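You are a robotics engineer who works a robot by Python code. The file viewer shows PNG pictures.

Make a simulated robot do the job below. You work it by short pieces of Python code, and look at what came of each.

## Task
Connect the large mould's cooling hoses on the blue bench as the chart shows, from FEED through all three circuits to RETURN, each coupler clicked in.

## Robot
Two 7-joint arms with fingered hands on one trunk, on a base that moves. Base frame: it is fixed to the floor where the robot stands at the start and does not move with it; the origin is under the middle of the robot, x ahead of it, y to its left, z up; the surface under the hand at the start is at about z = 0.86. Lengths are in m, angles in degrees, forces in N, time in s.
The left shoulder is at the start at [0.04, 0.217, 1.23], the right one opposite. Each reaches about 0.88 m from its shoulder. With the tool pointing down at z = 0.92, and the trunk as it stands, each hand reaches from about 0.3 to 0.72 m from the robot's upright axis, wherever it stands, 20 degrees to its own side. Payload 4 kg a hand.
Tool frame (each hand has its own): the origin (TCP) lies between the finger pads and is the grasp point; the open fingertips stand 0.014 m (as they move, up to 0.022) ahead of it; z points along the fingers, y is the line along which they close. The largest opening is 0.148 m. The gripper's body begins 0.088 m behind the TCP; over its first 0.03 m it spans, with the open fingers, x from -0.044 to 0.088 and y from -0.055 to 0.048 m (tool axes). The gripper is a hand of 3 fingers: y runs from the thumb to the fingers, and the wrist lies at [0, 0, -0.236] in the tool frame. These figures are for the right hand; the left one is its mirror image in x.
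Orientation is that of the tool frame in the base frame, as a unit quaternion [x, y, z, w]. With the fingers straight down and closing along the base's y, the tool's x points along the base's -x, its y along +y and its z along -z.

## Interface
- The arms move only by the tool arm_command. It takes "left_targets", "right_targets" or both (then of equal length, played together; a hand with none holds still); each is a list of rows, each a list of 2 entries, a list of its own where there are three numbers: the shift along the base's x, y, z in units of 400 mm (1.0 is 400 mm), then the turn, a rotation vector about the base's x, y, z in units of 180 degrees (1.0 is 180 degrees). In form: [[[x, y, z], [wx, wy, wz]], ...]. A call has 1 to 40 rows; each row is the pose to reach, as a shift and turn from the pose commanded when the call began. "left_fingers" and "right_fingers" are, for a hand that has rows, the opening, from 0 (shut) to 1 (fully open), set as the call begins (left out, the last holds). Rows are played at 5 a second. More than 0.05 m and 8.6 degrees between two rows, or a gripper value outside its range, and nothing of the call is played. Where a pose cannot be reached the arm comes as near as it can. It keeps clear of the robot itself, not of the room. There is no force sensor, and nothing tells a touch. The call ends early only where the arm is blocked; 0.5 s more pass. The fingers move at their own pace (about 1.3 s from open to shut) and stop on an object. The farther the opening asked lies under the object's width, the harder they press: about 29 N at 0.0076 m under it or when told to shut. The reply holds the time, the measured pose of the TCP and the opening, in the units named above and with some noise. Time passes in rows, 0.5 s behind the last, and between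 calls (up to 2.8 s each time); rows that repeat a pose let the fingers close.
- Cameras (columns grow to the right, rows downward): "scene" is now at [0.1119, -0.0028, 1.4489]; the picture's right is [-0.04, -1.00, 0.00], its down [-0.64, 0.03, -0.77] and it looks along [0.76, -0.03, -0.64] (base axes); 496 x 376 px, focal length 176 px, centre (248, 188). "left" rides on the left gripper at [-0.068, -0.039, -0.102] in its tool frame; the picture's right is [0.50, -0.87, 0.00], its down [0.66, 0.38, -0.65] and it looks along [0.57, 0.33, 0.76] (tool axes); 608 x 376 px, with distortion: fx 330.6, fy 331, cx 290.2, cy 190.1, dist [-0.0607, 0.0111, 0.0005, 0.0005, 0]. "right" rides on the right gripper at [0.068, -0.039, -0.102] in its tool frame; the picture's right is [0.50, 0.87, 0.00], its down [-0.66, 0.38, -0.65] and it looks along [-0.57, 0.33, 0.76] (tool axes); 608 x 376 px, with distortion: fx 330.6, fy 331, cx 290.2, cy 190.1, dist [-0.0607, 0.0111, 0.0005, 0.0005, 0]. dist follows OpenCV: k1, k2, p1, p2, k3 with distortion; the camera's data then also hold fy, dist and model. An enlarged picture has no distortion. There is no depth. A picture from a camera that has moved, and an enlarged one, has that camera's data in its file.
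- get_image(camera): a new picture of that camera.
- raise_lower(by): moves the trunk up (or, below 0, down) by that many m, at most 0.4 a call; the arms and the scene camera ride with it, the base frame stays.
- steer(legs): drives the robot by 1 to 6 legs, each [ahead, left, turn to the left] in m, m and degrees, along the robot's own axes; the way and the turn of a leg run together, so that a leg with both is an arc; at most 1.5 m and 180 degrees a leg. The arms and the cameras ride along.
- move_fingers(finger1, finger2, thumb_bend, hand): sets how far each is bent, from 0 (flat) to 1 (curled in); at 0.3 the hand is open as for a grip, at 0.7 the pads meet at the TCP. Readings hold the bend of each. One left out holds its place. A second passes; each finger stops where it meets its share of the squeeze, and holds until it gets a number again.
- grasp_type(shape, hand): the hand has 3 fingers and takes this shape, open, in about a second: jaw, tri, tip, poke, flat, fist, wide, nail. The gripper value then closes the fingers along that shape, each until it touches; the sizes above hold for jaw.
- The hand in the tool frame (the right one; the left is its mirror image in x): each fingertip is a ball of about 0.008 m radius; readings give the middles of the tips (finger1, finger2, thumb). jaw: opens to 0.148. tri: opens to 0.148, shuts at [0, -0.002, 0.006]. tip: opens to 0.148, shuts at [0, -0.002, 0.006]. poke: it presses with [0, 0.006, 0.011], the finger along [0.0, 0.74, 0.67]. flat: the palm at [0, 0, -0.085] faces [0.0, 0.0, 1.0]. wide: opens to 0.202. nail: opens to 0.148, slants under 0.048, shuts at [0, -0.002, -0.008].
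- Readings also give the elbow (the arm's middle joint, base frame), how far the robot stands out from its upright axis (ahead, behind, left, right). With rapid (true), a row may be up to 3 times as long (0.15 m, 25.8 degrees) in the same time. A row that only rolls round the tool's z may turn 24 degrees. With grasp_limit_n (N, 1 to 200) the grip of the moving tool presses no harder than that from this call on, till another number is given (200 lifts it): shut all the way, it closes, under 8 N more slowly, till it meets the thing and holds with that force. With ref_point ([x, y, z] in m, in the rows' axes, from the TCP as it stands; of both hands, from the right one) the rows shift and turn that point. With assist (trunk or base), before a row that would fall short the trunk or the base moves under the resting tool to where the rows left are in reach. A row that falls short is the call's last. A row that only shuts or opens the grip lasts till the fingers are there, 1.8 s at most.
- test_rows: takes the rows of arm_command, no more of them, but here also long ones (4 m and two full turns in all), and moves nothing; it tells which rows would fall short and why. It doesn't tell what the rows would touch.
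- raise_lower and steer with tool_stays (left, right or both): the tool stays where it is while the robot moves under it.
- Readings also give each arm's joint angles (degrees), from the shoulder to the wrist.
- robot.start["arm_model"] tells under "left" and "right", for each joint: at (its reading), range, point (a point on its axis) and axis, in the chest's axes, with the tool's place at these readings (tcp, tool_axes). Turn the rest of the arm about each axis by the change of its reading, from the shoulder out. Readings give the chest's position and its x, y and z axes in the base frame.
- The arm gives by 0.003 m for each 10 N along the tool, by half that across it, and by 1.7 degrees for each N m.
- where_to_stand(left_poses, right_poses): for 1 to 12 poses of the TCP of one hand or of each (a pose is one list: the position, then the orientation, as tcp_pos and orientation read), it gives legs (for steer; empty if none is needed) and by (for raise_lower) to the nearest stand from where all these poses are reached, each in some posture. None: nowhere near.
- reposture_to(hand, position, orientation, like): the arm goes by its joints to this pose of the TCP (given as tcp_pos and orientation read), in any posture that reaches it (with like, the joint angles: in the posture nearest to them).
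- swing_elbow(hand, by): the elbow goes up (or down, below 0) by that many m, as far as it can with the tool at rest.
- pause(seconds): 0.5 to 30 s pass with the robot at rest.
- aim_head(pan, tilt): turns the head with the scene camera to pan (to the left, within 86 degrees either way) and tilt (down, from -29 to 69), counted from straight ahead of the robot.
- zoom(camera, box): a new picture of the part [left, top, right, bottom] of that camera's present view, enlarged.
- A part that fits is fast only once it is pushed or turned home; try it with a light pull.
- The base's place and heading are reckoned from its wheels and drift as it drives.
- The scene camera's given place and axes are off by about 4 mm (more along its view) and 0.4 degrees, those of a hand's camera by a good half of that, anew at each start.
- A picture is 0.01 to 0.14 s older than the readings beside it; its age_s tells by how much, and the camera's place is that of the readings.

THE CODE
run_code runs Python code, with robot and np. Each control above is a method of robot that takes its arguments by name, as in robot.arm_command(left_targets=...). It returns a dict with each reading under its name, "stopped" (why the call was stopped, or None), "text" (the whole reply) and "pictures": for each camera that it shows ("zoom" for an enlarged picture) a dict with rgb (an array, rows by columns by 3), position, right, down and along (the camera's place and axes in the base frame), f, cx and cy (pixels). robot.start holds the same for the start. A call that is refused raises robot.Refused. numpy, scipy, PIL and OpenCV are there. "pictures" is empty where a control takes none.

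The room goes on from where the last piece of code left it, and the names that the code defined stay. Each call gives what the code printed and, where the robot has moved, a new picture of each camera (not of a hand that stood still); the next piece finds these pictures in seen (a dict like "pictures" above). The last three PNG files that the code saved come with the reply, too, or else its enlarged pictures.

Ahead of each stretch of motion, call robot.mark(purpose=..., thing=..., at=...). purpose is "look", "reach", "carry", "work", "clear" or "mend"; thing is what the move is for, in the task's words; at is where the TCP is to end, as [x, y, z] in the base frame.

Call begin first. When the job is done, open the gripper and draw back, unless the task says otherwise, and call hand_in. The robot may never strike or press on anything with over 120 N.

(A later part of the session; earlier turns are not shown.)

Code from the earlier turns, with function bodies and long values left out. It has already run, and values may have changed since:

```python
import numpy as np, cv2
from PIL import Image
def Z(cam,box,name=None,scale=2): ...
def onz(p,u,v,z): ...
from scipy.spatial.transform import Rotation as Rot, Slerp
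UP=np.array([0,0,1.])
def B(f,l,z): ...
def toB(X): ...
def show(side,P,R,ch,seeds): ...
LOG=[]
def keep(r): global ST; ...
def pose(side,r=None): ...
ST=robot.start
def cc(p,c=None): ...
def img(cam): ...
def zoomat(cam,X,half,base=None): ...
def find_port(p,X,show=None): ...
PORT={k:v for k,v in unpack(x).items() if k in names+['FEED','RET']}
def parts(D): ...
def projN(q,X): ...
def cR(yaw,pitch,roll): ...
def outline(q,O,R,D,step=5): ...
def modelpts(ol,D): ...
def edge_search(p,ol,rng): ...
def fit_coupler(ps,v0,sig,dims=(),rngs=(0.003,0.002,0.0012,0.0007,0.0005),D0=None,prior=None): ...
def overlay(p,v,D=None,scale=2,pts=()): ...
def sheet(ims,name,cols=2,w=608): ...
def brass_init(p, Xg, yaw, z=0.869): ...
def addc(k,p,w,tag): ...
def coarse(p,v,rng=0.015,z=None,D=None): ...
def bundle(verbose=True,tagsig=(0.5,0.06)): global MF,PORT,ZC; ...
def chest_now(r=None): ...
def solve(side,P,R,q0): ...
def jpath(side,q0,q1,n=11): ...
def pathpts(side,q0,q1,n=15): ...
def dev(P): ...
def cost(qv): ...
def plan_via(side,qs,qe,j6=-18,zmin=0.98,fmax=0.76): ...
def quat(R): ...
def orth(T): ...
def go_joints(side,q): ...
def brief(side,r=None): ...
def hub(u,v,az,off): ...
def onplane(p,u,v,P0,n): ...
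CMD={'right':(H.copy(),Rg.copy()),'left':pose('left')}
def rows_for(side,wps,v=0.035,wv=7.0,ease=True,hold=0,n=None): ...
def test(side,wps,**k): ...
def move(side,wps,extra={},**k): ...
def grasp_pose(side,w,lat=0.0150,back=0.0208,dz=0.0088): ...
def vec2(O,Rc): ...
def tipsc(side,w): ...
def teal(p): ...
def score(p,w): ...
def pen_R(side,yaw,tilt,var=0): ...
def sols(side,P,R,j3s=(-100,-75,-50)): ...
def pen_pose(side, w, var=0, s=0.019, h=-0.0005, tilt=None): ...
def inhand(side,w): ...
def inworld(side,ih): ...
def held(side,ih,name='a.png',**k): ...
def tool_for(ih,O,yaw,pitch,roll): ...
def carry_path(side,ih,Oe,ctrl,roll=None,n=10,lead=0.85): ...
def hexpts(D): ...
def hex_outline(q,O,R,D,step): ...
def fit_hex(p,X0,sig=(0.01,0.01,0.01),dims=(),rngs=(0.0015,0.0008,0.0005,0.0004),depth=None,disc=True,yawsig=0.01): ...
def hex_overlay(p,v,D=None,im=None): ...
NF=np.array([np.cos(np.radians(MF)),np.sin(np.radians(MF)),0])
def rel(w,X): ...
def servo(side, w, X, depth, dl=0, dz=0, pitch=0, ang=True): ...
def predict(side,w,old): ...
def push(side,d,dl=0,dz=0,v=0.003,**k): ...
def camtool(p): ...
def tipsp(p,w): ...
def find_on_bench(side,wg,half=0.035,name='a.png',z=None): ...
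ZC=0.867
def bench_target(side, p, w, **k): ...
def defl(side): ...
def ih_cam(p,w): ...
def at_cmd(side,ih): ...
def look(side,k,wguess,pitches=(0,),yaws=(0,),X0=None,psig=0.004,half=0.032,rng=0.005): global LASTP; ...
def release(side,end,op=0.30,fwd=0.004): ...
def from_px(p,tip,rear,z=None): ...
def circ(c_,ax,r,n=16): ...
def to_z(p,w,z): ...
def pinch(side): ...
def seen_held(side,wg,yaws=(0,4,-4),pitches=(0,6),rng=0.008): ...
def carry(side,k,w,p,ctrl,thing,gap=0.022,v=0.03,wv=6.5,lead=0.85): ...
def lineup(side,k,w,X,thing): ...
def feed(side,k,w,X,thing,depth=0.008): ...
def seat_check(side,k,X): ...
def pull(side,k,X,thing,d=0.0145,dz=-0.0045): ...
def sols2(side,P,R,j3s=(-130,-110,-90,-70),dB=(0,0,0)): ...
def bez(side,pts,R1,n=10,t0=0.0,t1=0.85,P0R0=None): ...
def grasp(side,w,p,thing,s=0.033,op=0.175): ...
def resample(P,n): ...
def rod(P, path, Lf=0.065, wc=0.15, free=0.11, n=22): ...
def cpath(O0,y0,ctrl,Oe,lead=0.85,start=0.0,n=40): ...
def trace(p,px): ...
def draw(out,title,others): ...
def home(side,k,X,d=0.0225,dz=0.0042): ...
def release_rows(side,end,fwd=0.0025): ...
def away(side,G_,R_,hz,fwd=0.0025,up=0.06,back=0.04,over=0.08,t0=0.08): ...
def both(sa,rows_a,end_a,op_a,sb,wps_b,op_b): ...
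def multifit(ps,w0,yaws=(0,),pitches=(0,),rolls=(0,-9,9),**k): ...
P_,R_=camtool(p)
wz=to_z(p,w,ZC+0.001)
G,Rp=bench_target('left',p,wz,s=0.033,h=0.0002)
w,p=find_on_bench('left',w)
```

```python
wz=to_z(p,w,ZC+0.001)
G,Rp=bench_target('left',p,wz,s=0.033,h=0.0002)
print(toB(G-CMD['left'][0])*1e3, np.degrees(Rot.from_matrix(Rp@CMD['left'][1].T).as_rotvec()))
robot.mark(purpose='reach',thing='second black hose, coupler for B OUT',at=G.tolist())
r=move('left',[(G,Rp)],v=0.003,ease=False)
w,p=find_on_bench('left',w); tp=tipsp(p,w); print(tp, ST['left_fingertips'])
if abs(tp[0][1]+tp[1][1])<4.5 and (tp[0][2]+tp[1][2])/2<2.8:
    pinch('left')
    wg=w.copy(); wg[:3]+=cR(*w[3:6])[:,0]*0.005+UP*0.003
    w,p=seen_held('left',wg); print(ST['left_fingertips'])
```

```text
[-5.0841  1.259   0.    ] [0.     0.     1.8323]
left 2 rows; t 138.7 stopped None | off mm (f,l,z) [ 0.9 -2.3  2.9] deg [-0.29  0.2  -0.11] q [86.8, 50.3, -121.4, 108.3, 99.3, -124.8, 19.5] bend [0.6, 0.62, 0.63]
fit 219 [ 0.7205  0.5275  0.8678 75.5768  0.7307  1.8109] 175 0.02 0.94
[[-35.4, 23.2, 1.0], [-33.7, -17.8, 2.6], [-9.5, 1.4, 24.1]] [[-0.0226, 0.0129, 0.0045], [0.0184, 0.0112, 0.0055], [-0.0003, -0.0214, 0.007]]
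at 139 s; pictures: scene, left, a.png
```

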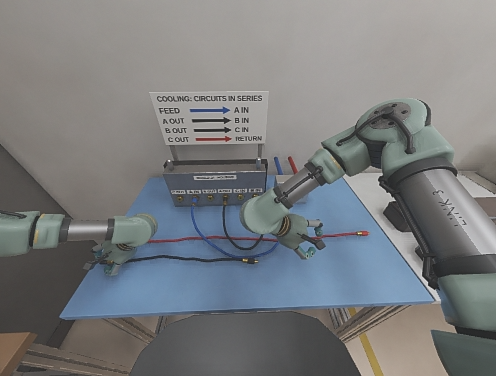

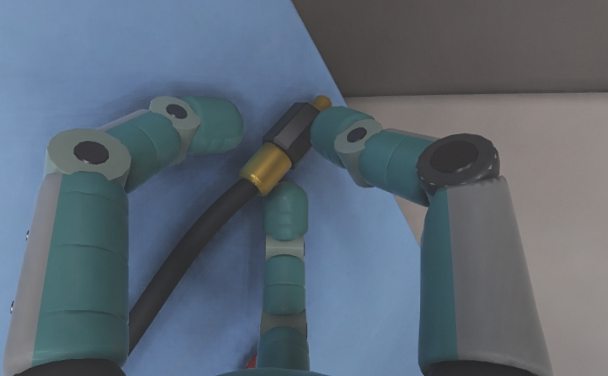

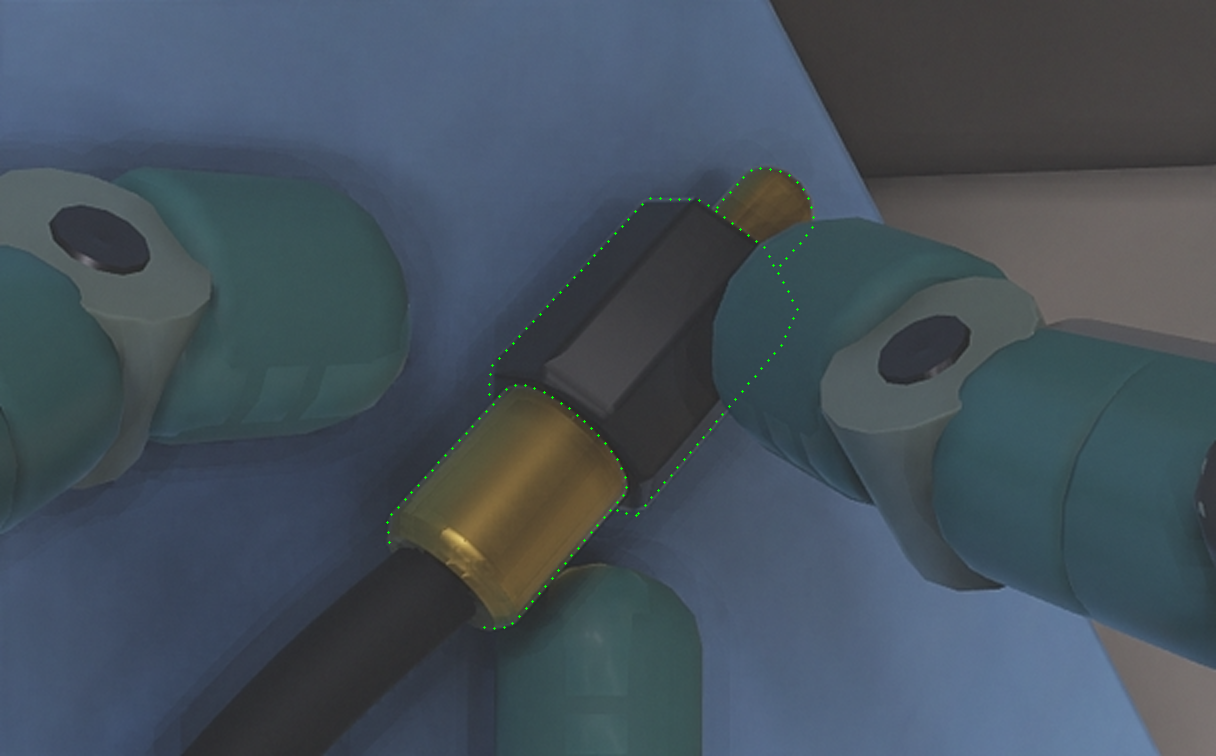

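```python
print((toB(camtool(p)[0]-CMD['left'][0])*1e3).round(1))
def pinch(side):
    r=keep(robot.move_fingers(finger1=0.675,finger2=0.675,hand=side)); d,g_=defl(side); print('close',ST['time_s'],d,g_,ST[side+'_bend'])
    if abs(ST[side+'_bend'][0]-ST[side+'_bend'][1])>0.025: print('uneven'); return
    r=keep(robot.move_fingers(finger1=0.9,finger2=0.9,hand=side)); d,g_=defl(side); print('pinch',ST['time_s'],d,g_,ST[side+'_bend'])
pinch('left')
wg=w.copy(); wg[:3]+=cR(*w[3:6])[:,0]*0.005+UP*0.003
w,p=seen_held('left',wg); print(ST['left_fingertips'],(toB(camtool(p)[0]-CMD['left'][0])*1e3).round(1))
```

```text
[ 0.8 -0.5  1.3]
close 139.9 [ 0.0007 -0.0026] 0.024800000000000003 [0.66, 0.66, 0.63]
pinch 140.8 [0.0052 0.0028] 0.024599999999999997 [0.68, 0.69, 0.63]
129.8 [ 0.7178  0.5277  0.8736 73.927  -0.0567  7.5212] 102 0.09 0.97 sd [0.0004 0.0003 0.0005 0.3019 0.4815 1.5898]
tips [[-28.2, 11.6, 1.1], [-28.9, -12.9, 3.8], [-10.9, 0.6, 18.2]]
[[-0.0136, 0.0019, 0.0042], [0.011, 0.0031, 0.0036], [-0.0001, -0.0211, 0.0056]] [ 0.1 -0.9  0.5]
at 141 s; pictures: scene, left, a.png
```

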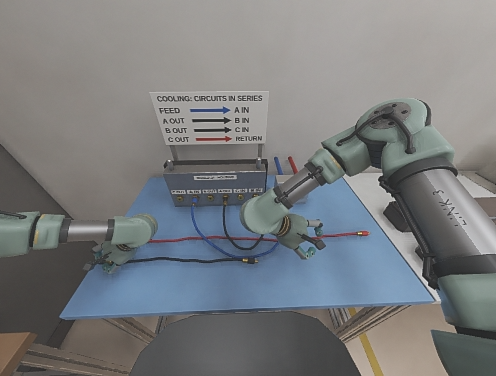

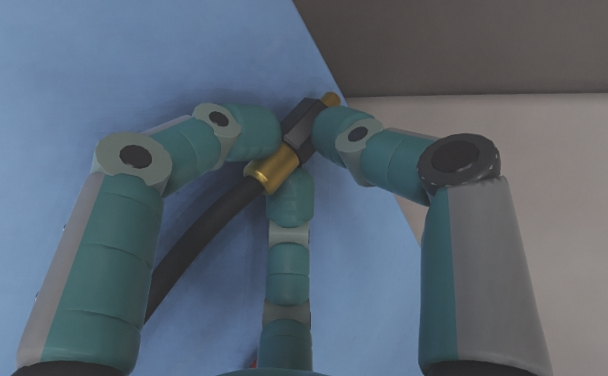

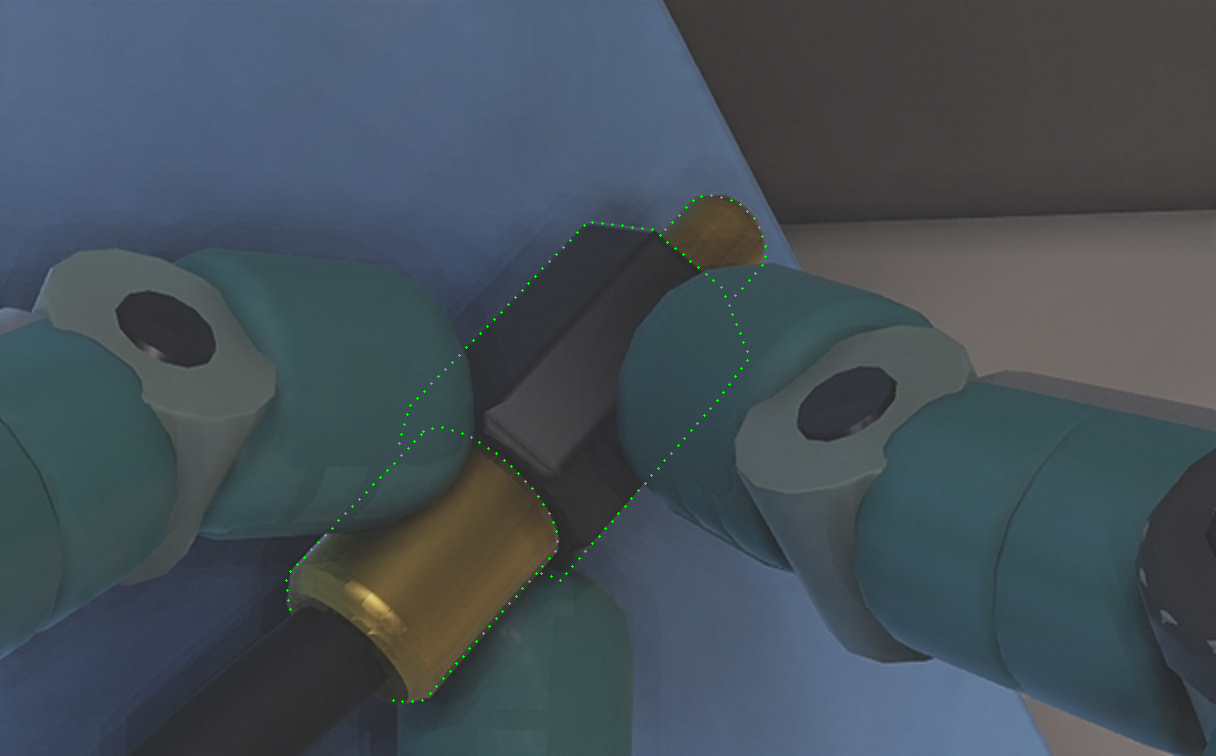

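```python
pl=img('left'); q=cc(pl); Pt,Rt=camtool(p)
def ray_tool(u,v):
    a_=onz(q,u,v,0.5)-q['position'] if isinstance(q,dict) else None
    return Rt.T@(q['position']-Pt),Rt.T@a_/np.linalg.norm(a_)
er=np.array([-0.866,0.5,0]); en=np.array([-0.5,-0.866,0])
for nm,(u,v),off in [('distal',(218,119),0.008),('mid',(134,157),0.009),('mid outer',(92,158),0.009),('mid outer top',(100,137),0.009),('prox outer',(60,230),0.006),('prox outer2',(18,360),0.006)]:
    o,d=ray_tool(u,v); t=(off-o@en)/(d@en); Xp=o+t*d
    Xc=Xp-en*off; ih=ih_cam(p,w); cp=ih[1].T@(Xc-ih[0])
    print(nm,'radial',round(Xp@er,4),'z',round(Xp[2],4),'in coupler frame mm',(cp*1e3).round(0))
ih=ih_cam(p,w); Oe=PORT['BOUT']-NF*0.034
wr=CMD['right'][0]+CMD['right'][1]@np.array([0,0,-0.236]); print('right wrist',toB(wr))
for ctrl in ([B(0.53,0.51,0.985),B(0.68,0.338,0.965)],[B(0.545,0.55,0.985),B(0.68,0.338,0.975)]):
    wps=carry_path('left',ih,Oe,ctrl,n=12,lead=0.85)
    for P_,R_ in wps:
        wl_=P_+R_@np.array([0,0,-0.236]); print(toB(P_+R_@ih[0]).round(3),toB(wl_).round(3),round(np.linalg.norm(wl_-wr),3))
    test('left',wps,v=0.03,wv=6.5)
```

```text
distal radial 0.0325 z -0.0029 in coupler frame mm [-44.  25.  -6.]
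mid radial 0.0486 z -0.0377 in coupler frame mm [-75.  40.  11.]
mid outer radial 0.056 z -0.0434 in coupler frame mm [-81.  47.  11.]
mid outer top radial 0.0575 z -0.0358 in coupler frame mm [-76.  47.   5.]
prox outer radial 0.0536 z -0.0616 in coupler frame mm [-94.  46.  25.]
prox outer2 radial 0.0485 z -0.0845 in coupler frame mm [-108.   44.   43.]
right wrist [0.517  0.1609 1.1529]
[0.566 0.64  0.898] [0.534 0.443 1.069] 0.295
[0.566 0.598 0.919] [0.505 0.408 1.089] 0.255
[0.573 0.556 0.934] [0.485 0.378 1.105] 0.224
[0.585 0.517 0.945] [0.471 0.353 1.116] 0.201
[0.603 0.48  0.952] [0.466 0.335 1.123] 0.184
[0.624 0.446 0.955] [0.467 0.323 1.126] 0.172
[0.648 0.415 0.955] [0.475 0.318 1.126] 0.165
[0.675 0.389 0.952] [0.489 0.318 1.123] 0.163
[0.703 0.367 0.946] [0.509 0.326 1.118] 0.169
[0.732 0.351 0.939] [0.534 0.339 1.11 ] 0.184
[0.761 0.341 0.929] [0.562 0.335 1.1  ] 0.187
[0.789 0.337 0.918] [0.591 0.331 1.089] 0.196
18 rows: every row is in reach
left fingertips at the last pose, as now bent (base frame): [[0.822, 0.159, 0.92], [0.815, 0.135, 0.919], [0.836, 0.141, 0.935]]
[0.569 0.649 0.899] [0.537 0.452 1.069] 0.303
[0.571 0.612 0.919] [0.511 0.422 1.09 ] 0.268
[0.579 0.573 0.935] [0.491 0.395 1.106] 0.24
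[0.592 0.535 0.947] [0.478 0.371 1.118] 0.217
[0.609 0.497 0.955] [0.472 0.352 1.126] 0.198
[0.63  0.461 0.959] [0.472 0.338 1.13 ] 0.184
[0.653 0.427 0.959] [0.479 0.33  1.13 ] 0.175
[0.678 0.398 0.957] [0.492 0.327 1.128] 0.17
[0.706 0.373 0.951] [0.511 0.331 1.122] 0.173
[0.733 0.354 0.942] [0.535 0.342 1.113] 0.186
[0.762 0.342 0.931] [0.563 0.336 1.102] 0.188
[0.789 0.337 0.918] [0.591 0.331 1.089] 0.196
17 rows: every row is in reach
left fingertips at the last pose, as now bent (base frame): [[0.822, 0.159, 0.92], [0.815, 0.135, 0.919], [0.836, 0.141, 0.935]]
at 141 s; pictures: scene
```

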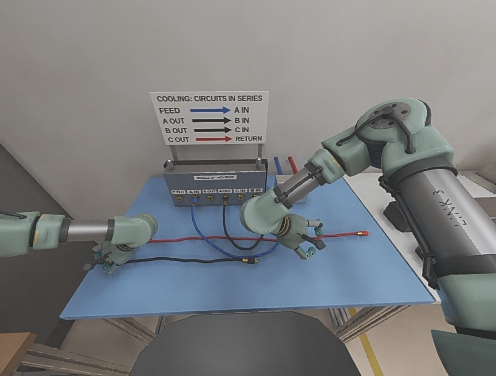

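```python
TH='second black hose, coupler into B OUT'
w,X=carry('left','BOUT',w,p,[B(0.535,0.53,0.985),B(0.68,0.338,0.975)],TH)
```

```text
17 rows: every row is in reach
left fingertips at the last pose, as now bent (base frame): [[0.822, 0.159, 0.92], [0.815, 0.135, 0.919], [0.836, 0.141, 0.935]]
left 17 rows; t 144.9 stopped None | off mm (f,l,z) [ 1.3 -1.2  0.4] deg [-0.01  0.16 -0.08] q [79.6, 32.6, -101.8, 107.1, 53.3, -85.7, -62.9] bend [0.68, 0.69, 0.62]
t 144.9 stopped None tcp [0.8186, 0.1442, 0.925] B [0.7612 0.334  0.925 ] q [79.6, 32.6, -101.8, 107.1, 53.3, -85.7, -62.9] w 0.013 bend [0.68, 0.69, 0.62] tips [[-0.0136, 0.0019, 0.0042], [0.011, 0.0031, 0.0036], [-0.0003, -0.0228, 0.0063]] chest [0.1886, 0.1581, 1.2294]
164.3 [  0.8475   0.1399   0.9188 -14.3295   2.1562   7.4011] 125 0.06 1.0 sd [0.0002 0.0003 0.0004 0.3255 0.4322 1.395 ]
port seen - known (f,l,z) mm [-2.8  2.   1.5] 190 0.12 0.99 | cam tool - cmd [ 0.9 -0.2  0.5]
tip - port (in,left,up) mm [-18.3  -2.8   0. ] yaw -0.6 pitch 2.2 roll 7.4 tips [[-28.2, 11.8, 1.6], [-28.6, -12.6, 4.4], [-8.4, 1.2, 18.7]]
at 145 s; pictures: scene, left, a.png
```

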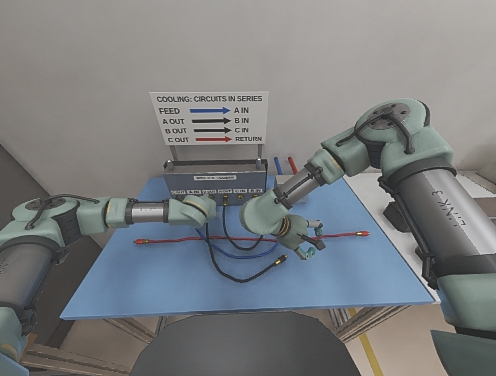

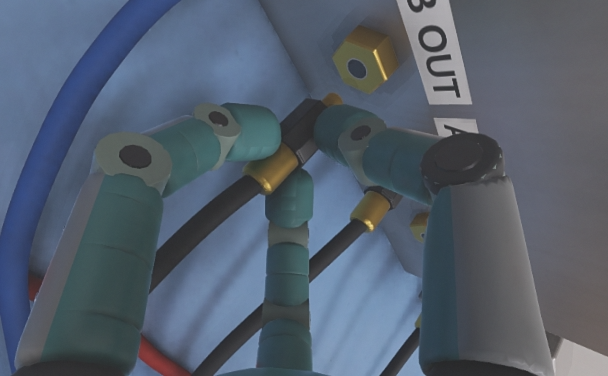

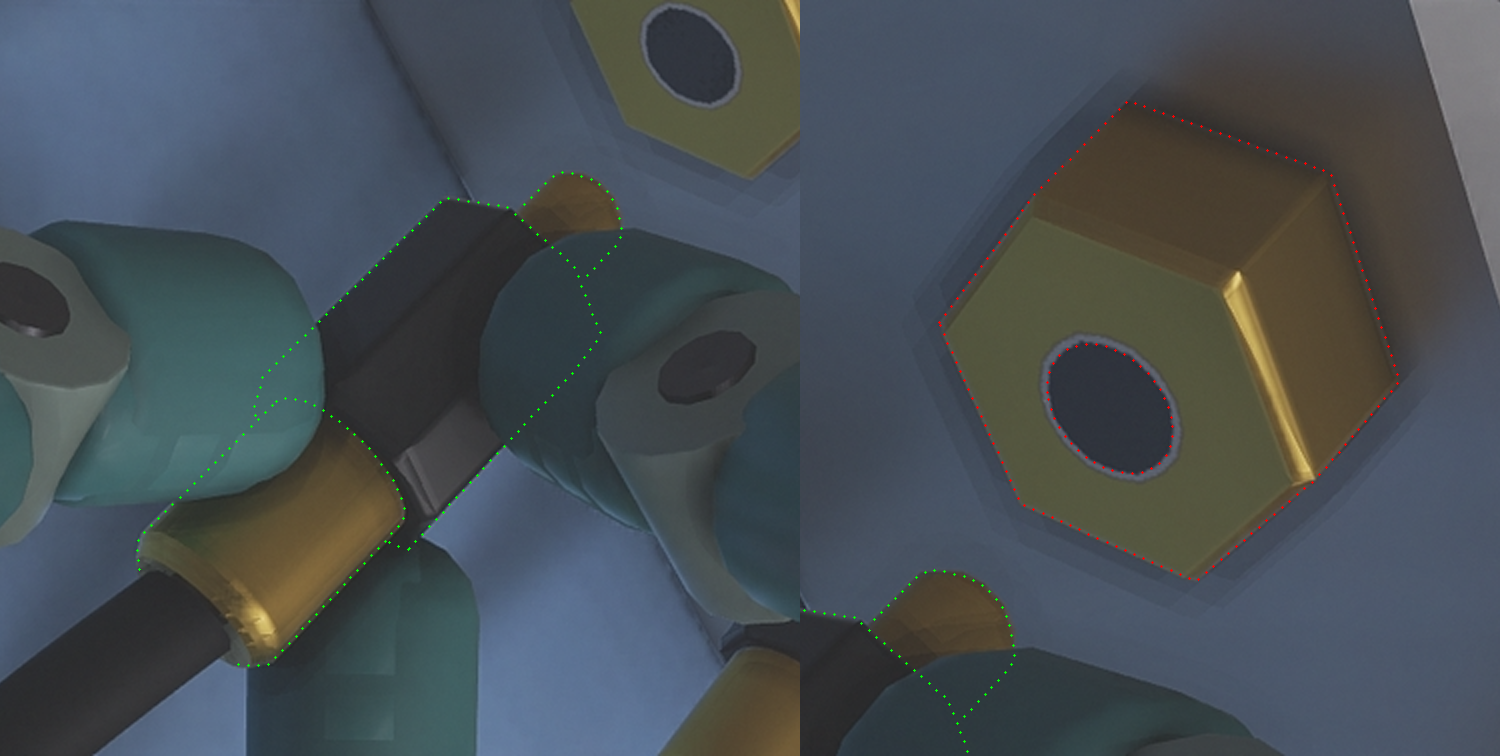

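```python
w,X=lineup('left','BOUT',w,X,TH)
Image.open('a.png').save('a0.png')
if np.hypot(*rel(w,X)[1:])<1.6 and abs(w[3]-MF)<3 and abs(w[4])<3:
    w,X=feed('left','BOUT',w,X,TH,depth=0.006)
```

```text
left 2 rows; t 146.3 stopped None | off mm (f,l,z) [ 0.3 -1.6  1.1] deg [-0.06 -0.09  0.15] q [80.8, 31.6, -101.4, 102.6, 56.6, -82.9, -66.8] bend [0.68, 0.69, 0.62]
154.4 [  0.863    0.1396   0.9204 -13.447    0.3529   7.6557] 119 0.08 1.0 sd [0.0002 0.0003 0.0004 0.3254 0.4366 1.3611]
port seen - known (f,l,z) mm [-3.2  1.7  2.1] 107 0.38 0.99 | cam tool - cmd [0.6 0.2 1.4]
tip - port (in,left,up) mm [-2.9  1.   0.6] yaw 0.3 pitch 0.4 roll 7.7 tips [[-28.1, 11.8, 1.6], [-28.7, -12.6, 4.4], [-8.4, 1.3, 18.6]]
left 3 rows; t 147.3 stopped None | off mm (f,l,z) [-1.4 -0.3  0.4] deg [-0.01  0.25 -0.15] q [81.0, 31.1, -101.2, 100.4, 57.2, -80.8, -69.3] bend [0.68, 0.69, 0.62]
146.8 [  0.869    0.1361   0.9188 -15.2081  -0.4034   8.0182] 120 0.09 0.96 sd [0.0002 0.0003 0.0004 0.3589 0.485  1.3941]
port seen - known (f,l,z) mm [-2.3  0.4  1.3] 75 0.45 1.0 | cam tool - cmd [-0.5 -0.6  0.5]
tip - port (in,left,up) mm [ 2.8 -0.2 -0.4] yaw -1.5 pitch -0.4 roll 8.0 tips [[-27.6, 12.3, 0.7], [-29.0, -13.1, 2.7], [-7.4, 1.4, 18.7]]
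at 147 s; pictures: scene, left, a0.png, a.png
```

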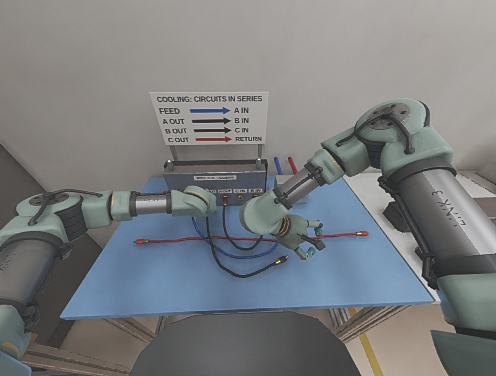

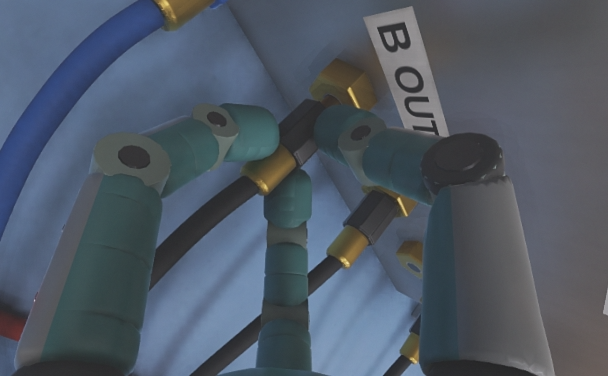

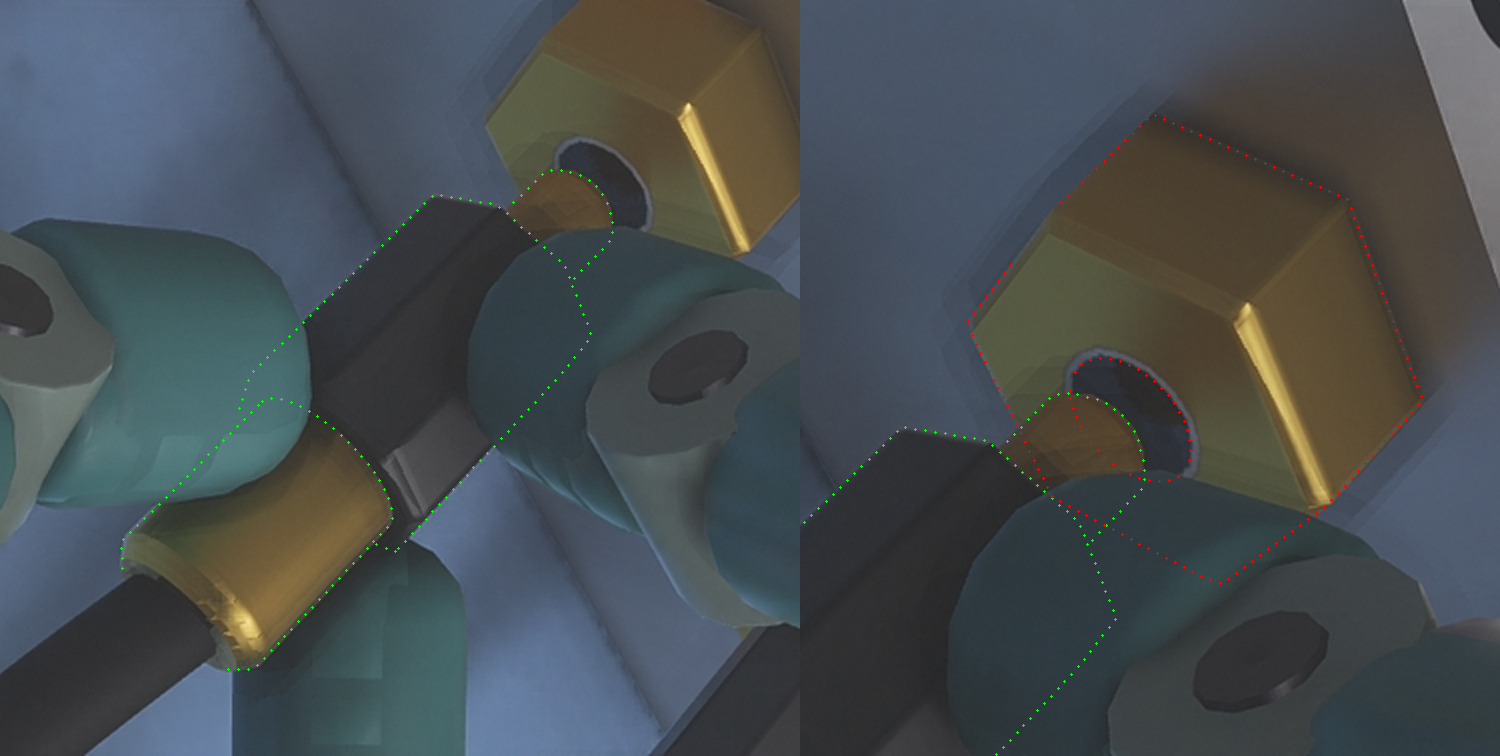

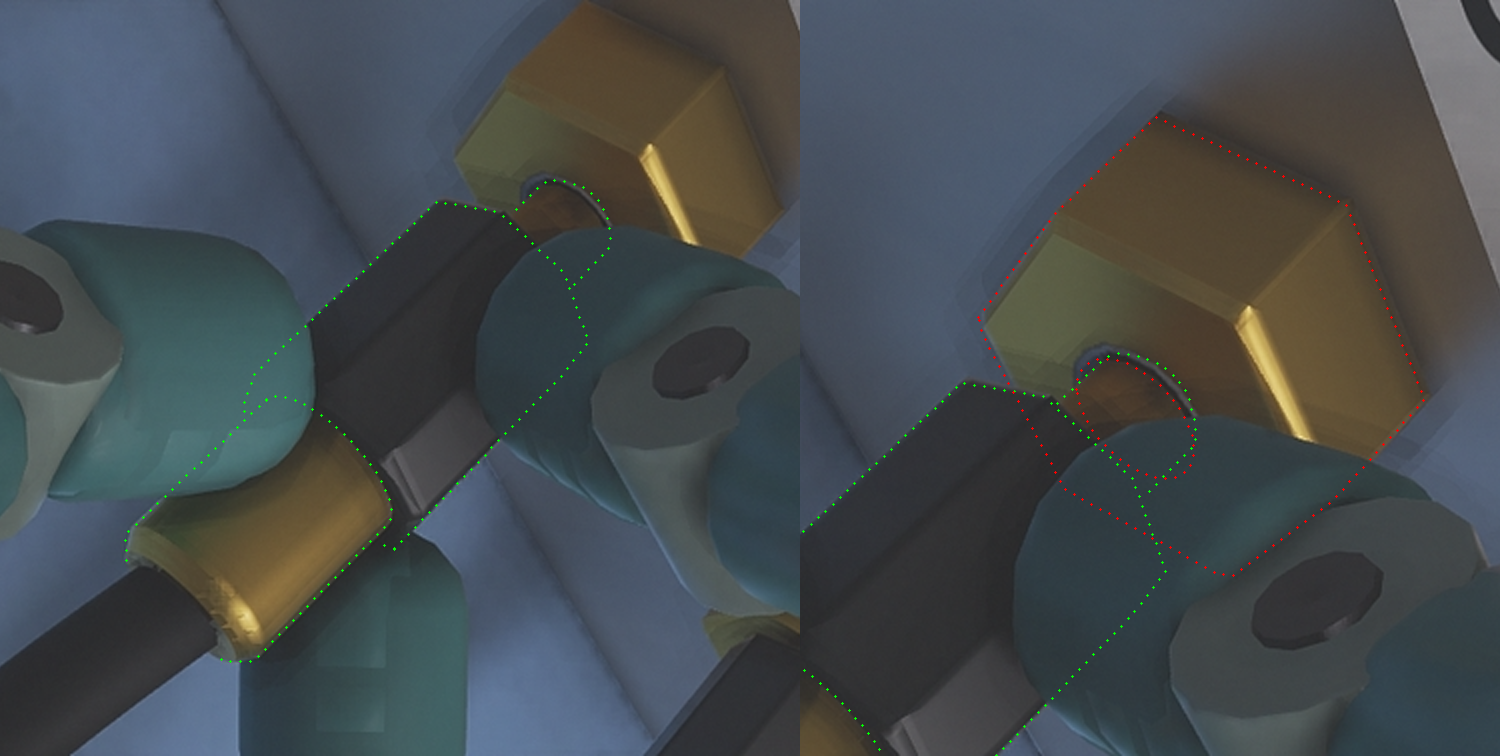

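```python
robot.mark(purpose='work',thing=TH,at=(CMD['left'][0]+NF*0.0225+UP*0.0042).tolist())
w,X=home('left','BOUT',X)
```

```text
left 7 rows; t 149.2 stopped None | off mm (f,l,z) [-9.2 -0.  -1.3] deg [-0.11  0.77 -0.21] q [81.7, 29.8, -100.8, 95.6, 59.0, -77.6, -73.6] bend [0.65, 0.67, 0.63]
[[-0.0139, 0.0096, 0.0047], [0.0109, 0.0106, 0.0045], [0.0003, -0.0179, 0.0041]]
score 129 tip - port [12.1  0.1 -1.1] yaw -0.4 pitch 0.8 tips [[-26.8, 11.2, -0.6], [-27.0, -12.7, 5.9], [-6.3, 3.6, 21.2]] arm off [-8.  -2.4 -0.9]
at 149 s; pictures: scene, left, a.png
```

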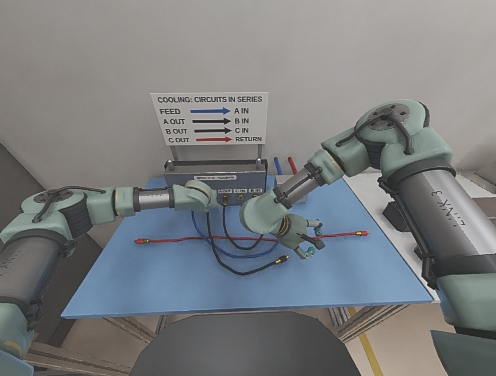

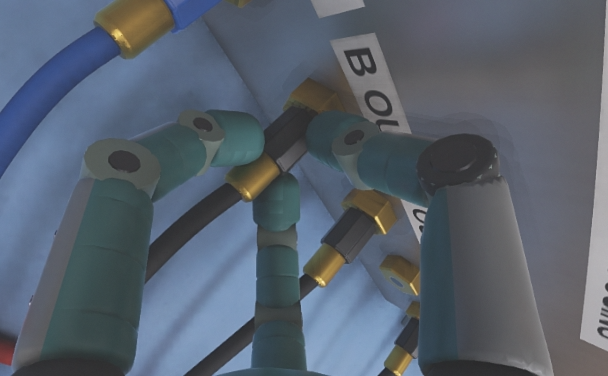

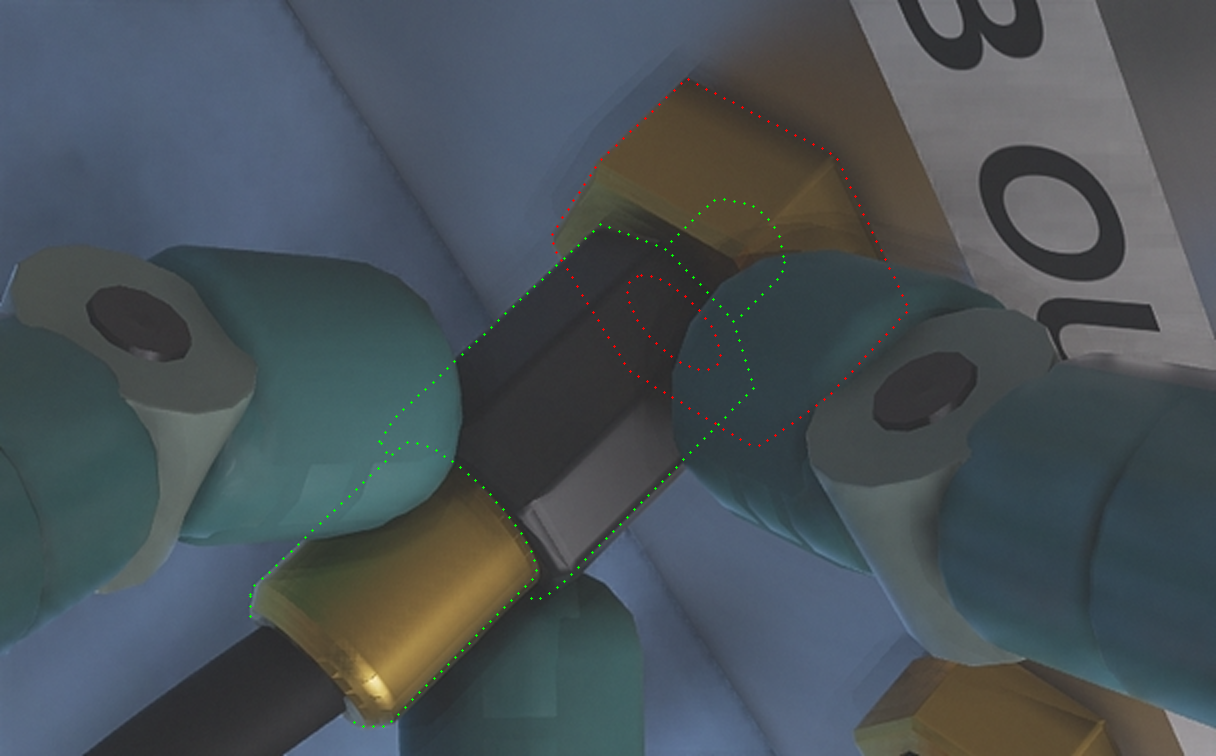

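```python
w,X=pull('left','BOUT',X,'second black hose, coupler in B OUT',d=0.0155,dz=-0.004)
pb=Z('scene',[125,200,325,300],'b.png'); pb['cam']='scene'
Image.fromarray(img('right')['rgb']).save('r.png')
```

```text
left 3 rows; t 150.3 stopped None | off mm (f,l,z) [ 1.3 -0.2 -0.2] deg [-0.07  0.15 -0.26] q [81.1, 30.7, -100.9, 98.4, 57.2, -79.3, -71.0] bend [0.67, 0.68, 0.62]
score 129 tip - port [10.8  0.8  1.5] yaw -0.4 pitch 0.8 tips [[-27.9, 11.9, -0.9], [-27.7, -13.0, 4.2], [-6.8, 1.2, 19.4]] arm off [ 2.1 -0.4 -0.3]
at 150 s; pictures: scene, left, a.png, b.png, r.png
```

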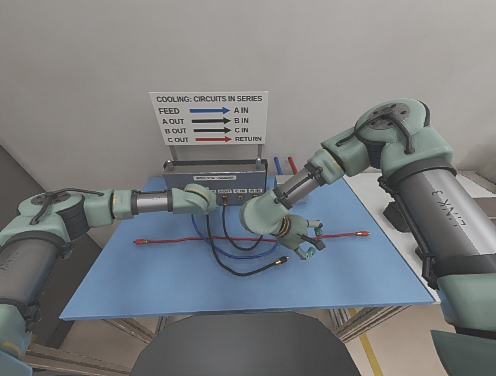

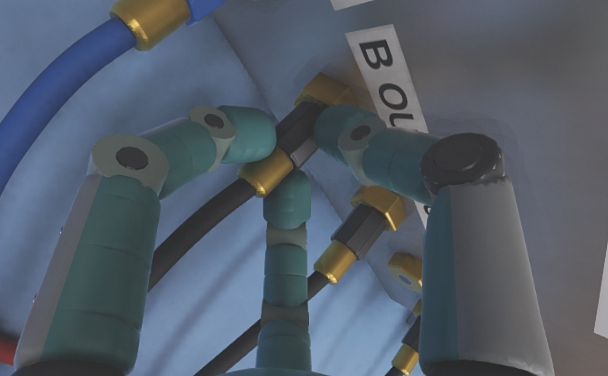

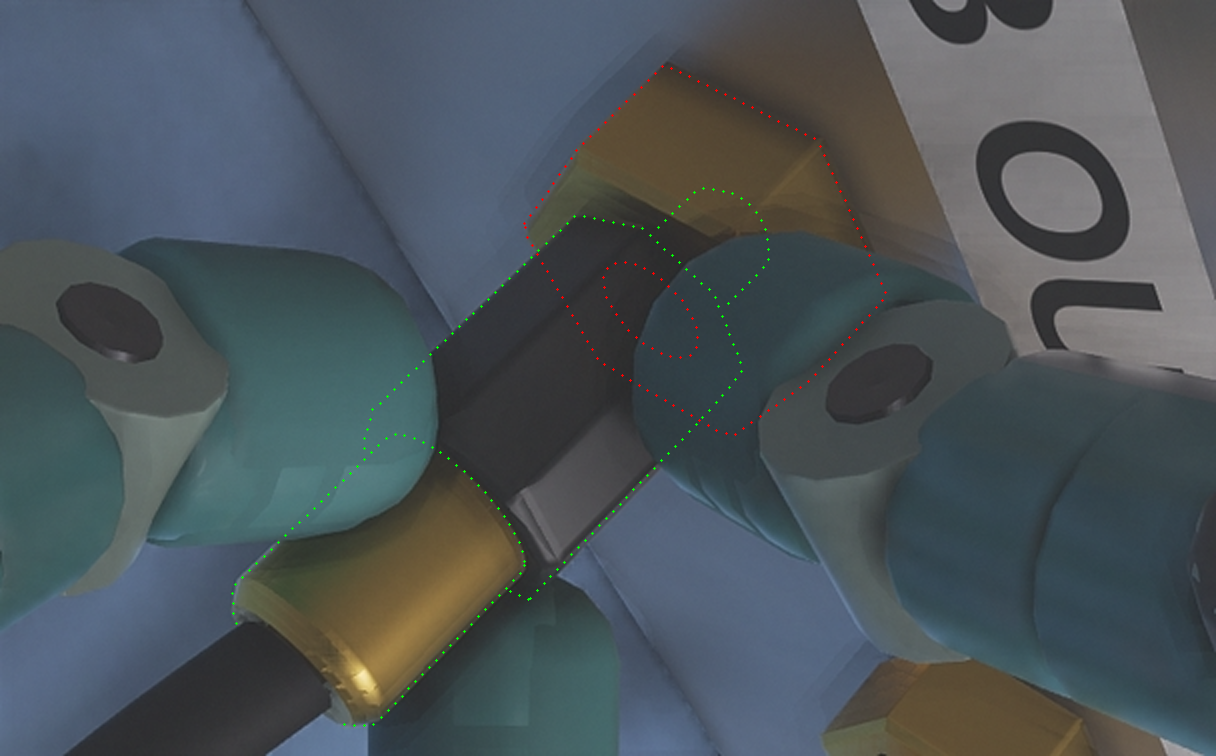

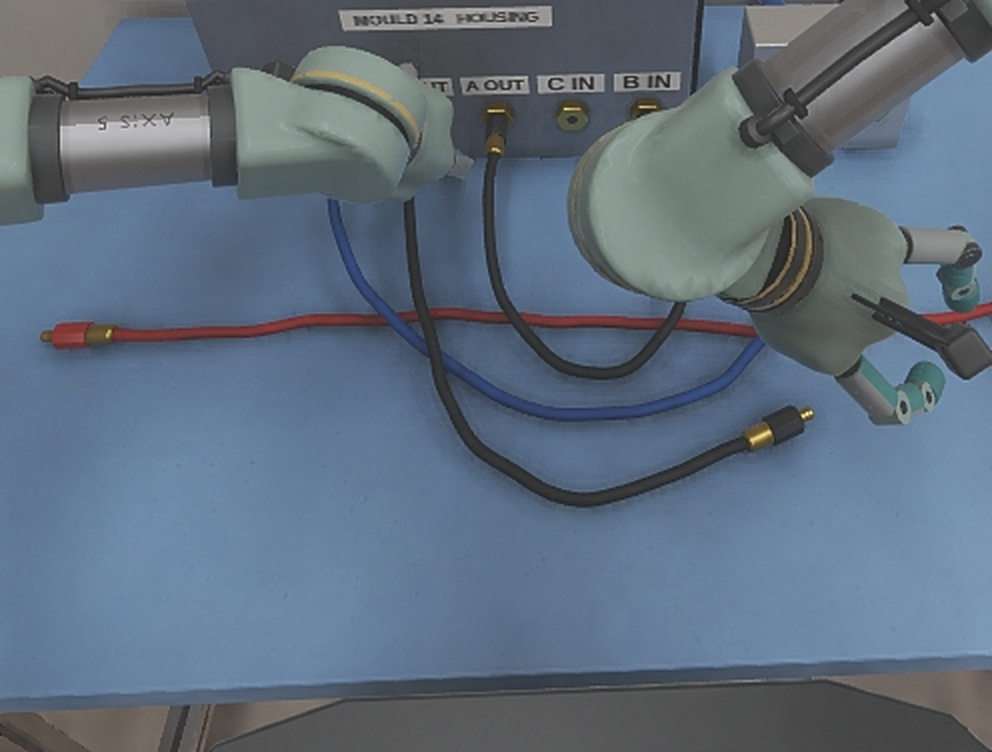

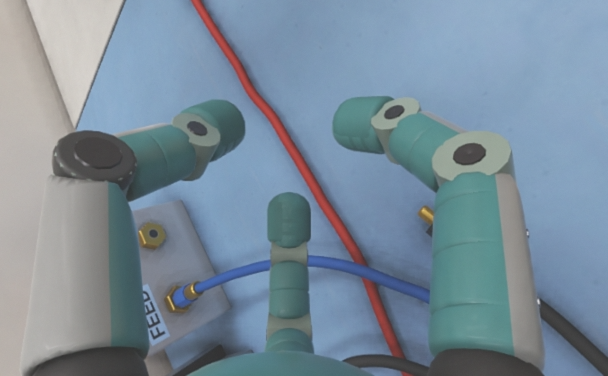

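```python
w4,p4=find_on_bench('scene',from_px(pb,(812,412),(750,441)),name='a.png')
w5,p5=find_on_bench('scene',from_px(pb,(41,337),(115,334)),name='c.png')
print(toB(w4[:3]),w4[3]-MF,toB(w5[:3]),w5[3]-MF)
BLU=trace(pb,[(335,230),(360,290),(420,345),(480,387),(550,411),(630,411),(690,395),(725,378),(760,345)])
G4,R4=pen_pose('right',w4,s=0.033,h=-0.0003)
fer=toB(w4[:3]-cR(w4[3],0,0)[:,0]*0.033)[:2]
for nm,cp in (('tip',(-33,20)),('distal',(-46,33)),('mid',(-77,52))):
    k=toB(w4[:3]+cR(w4[3],0,0)@np.array([cp[0],cp[1],0])/1e3)[:2]; Q,_=resample(BLU,200); print(nm,k.round(3),np.linalg.norm(Q-k,axis=1).min().round(3))
w5l=w5.copy(); w5l[:3]-=NF*0.002
G5,R5=pen_pose('left',w5l,s=0.033,h=-0.0003)
wl=away('left',G5,R5,0.04)
print(robot.test_rows(left_targets=release_rows('left',wl+[(G5,R5)]))['text'][:400])
wr=bez('right',[G4+UP*0.10,G4+UP*0.035],R4,n=8)
test('right',wr+[(G4,R4)],v=0.03)
```

```text
fit 281 [  0.5625  -0.0858   0.867  -81.1204   0.2932   3.0741] 222 0.06 0.99
fit 298 [ 0.7754  0.4232  0.867  76.1463 -0.5284  0.8377] 237 0.43 0.99
[0.5668 0.0499 0.867 ] -67.3870658229732 [0.6531 0.5948 0.867 ] 89.87959219268045
tip [0.573 0.088] 0.029
distal [0.58  0.105] 0.016
mid [0.585 0.141] 0.001
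every row is in reach
left fingertips at the last pose, as now bent (base frame): [[0.753, 0.399, 0.872], [0.777, 0.392, 0.873], [0.771, 0.414, 0.891]]
7 rows: every row is in reach
right fingertips at the last pose, as now bent (base frame): [[0.533, -0.056, 0.865], [0.582, -0.048, 0.865], [0.562, -0.081, 0.896]]
at 150 s; pictures: scene, a.png, c.png
```

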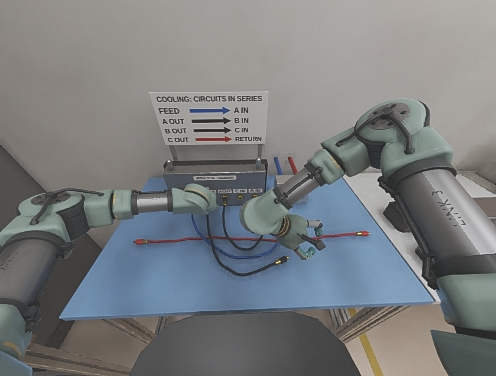

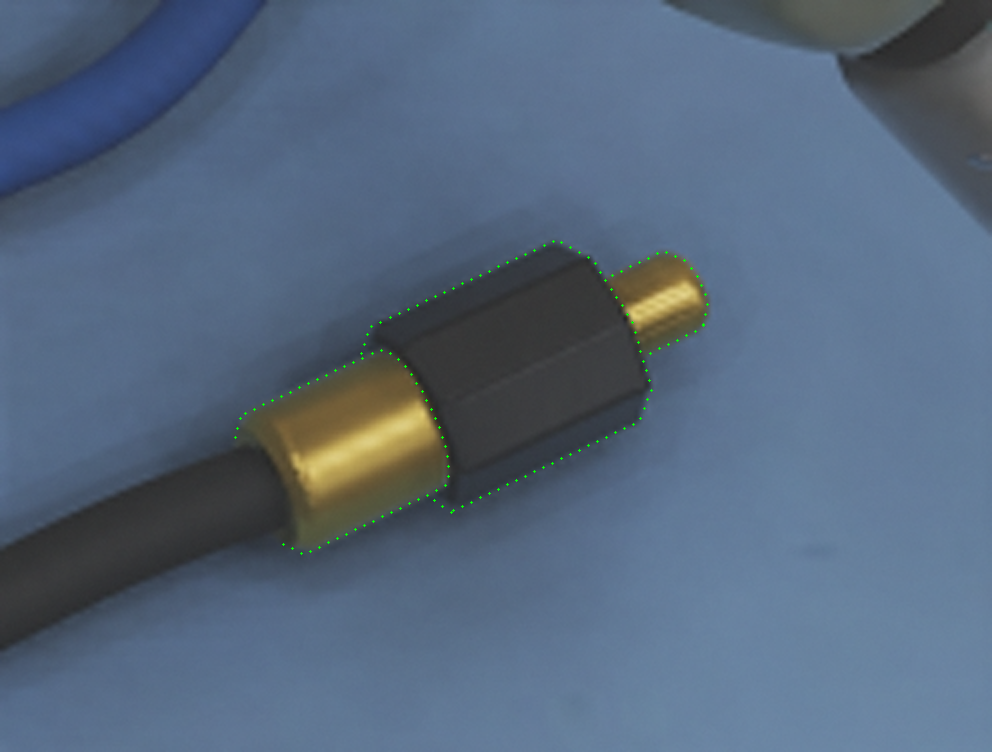

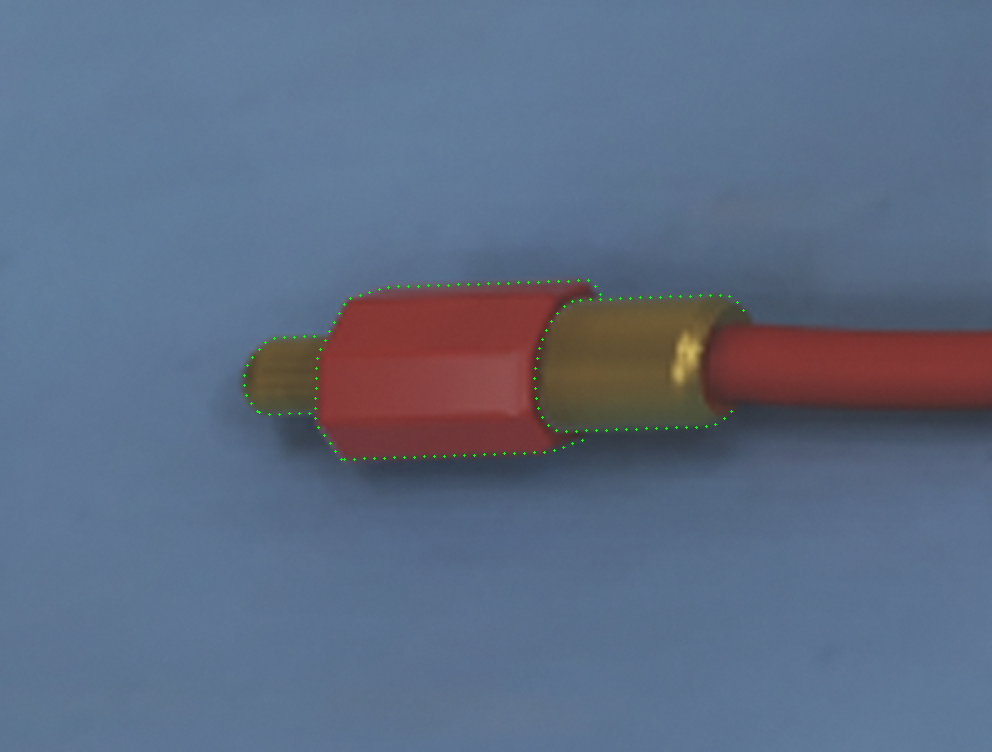

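```python
robot.mark(purpose='reach',thing='second black hose, coupler for C IN (right hand); left hand lets go of B OUT and goes to the red hose',at=wr[-1][0].tolist())
r=both('left',release_rows('left',wl),wl[-1],0.28,'right',wr,0.25)
w4,p4=find_on_bench('right',w4); print(toB(w4[:3]),w4[3]-MF,tipsp(p4,w4))
pb=Z('scene',[150,170,320,280],'b.png'); pb['cam']='scene'
```

```text
19 every row is in reach
left fingertips at the last pose, as now bent (base frame): [[0.753, 0.399, 0.912], [0.777, 0.392, 0.913], [0.771, 0.414, 0.931]]
right fingertips at the last pose, as now bent (base frame): [[0.533, -0.056, 0.9], [0.582, -0.048, 0.9], [0.562, -0.081, 0.931]]
left None 155.2 [-0.6  0.4 -1. ] [93.3, 32.4, -123.4, 94.1, 112.7, -123.6, 18.1] [0.59, 0.59, 0.59]
right None 155.2 [-0.2  1.  -0. ] [96.6, -3.0, -127.9, 110.1, 124.5, -121.6, 42.4] [0.6, 0.6, 0.6]
fit 197 [  0.5625  -0.0872   0.8672 -81.1747   0.4515   1.1071] 149 0.04 0.99
[0.5672 0.0485 0.8672] -67.44142022528187 [[-35.2, -20.5, 34.5], [-34.5, 24.1, 33.7], [-7.1, 2.1, 62.7]]
at 155 s; pictures: scene, right, left, a.png, b.png
```

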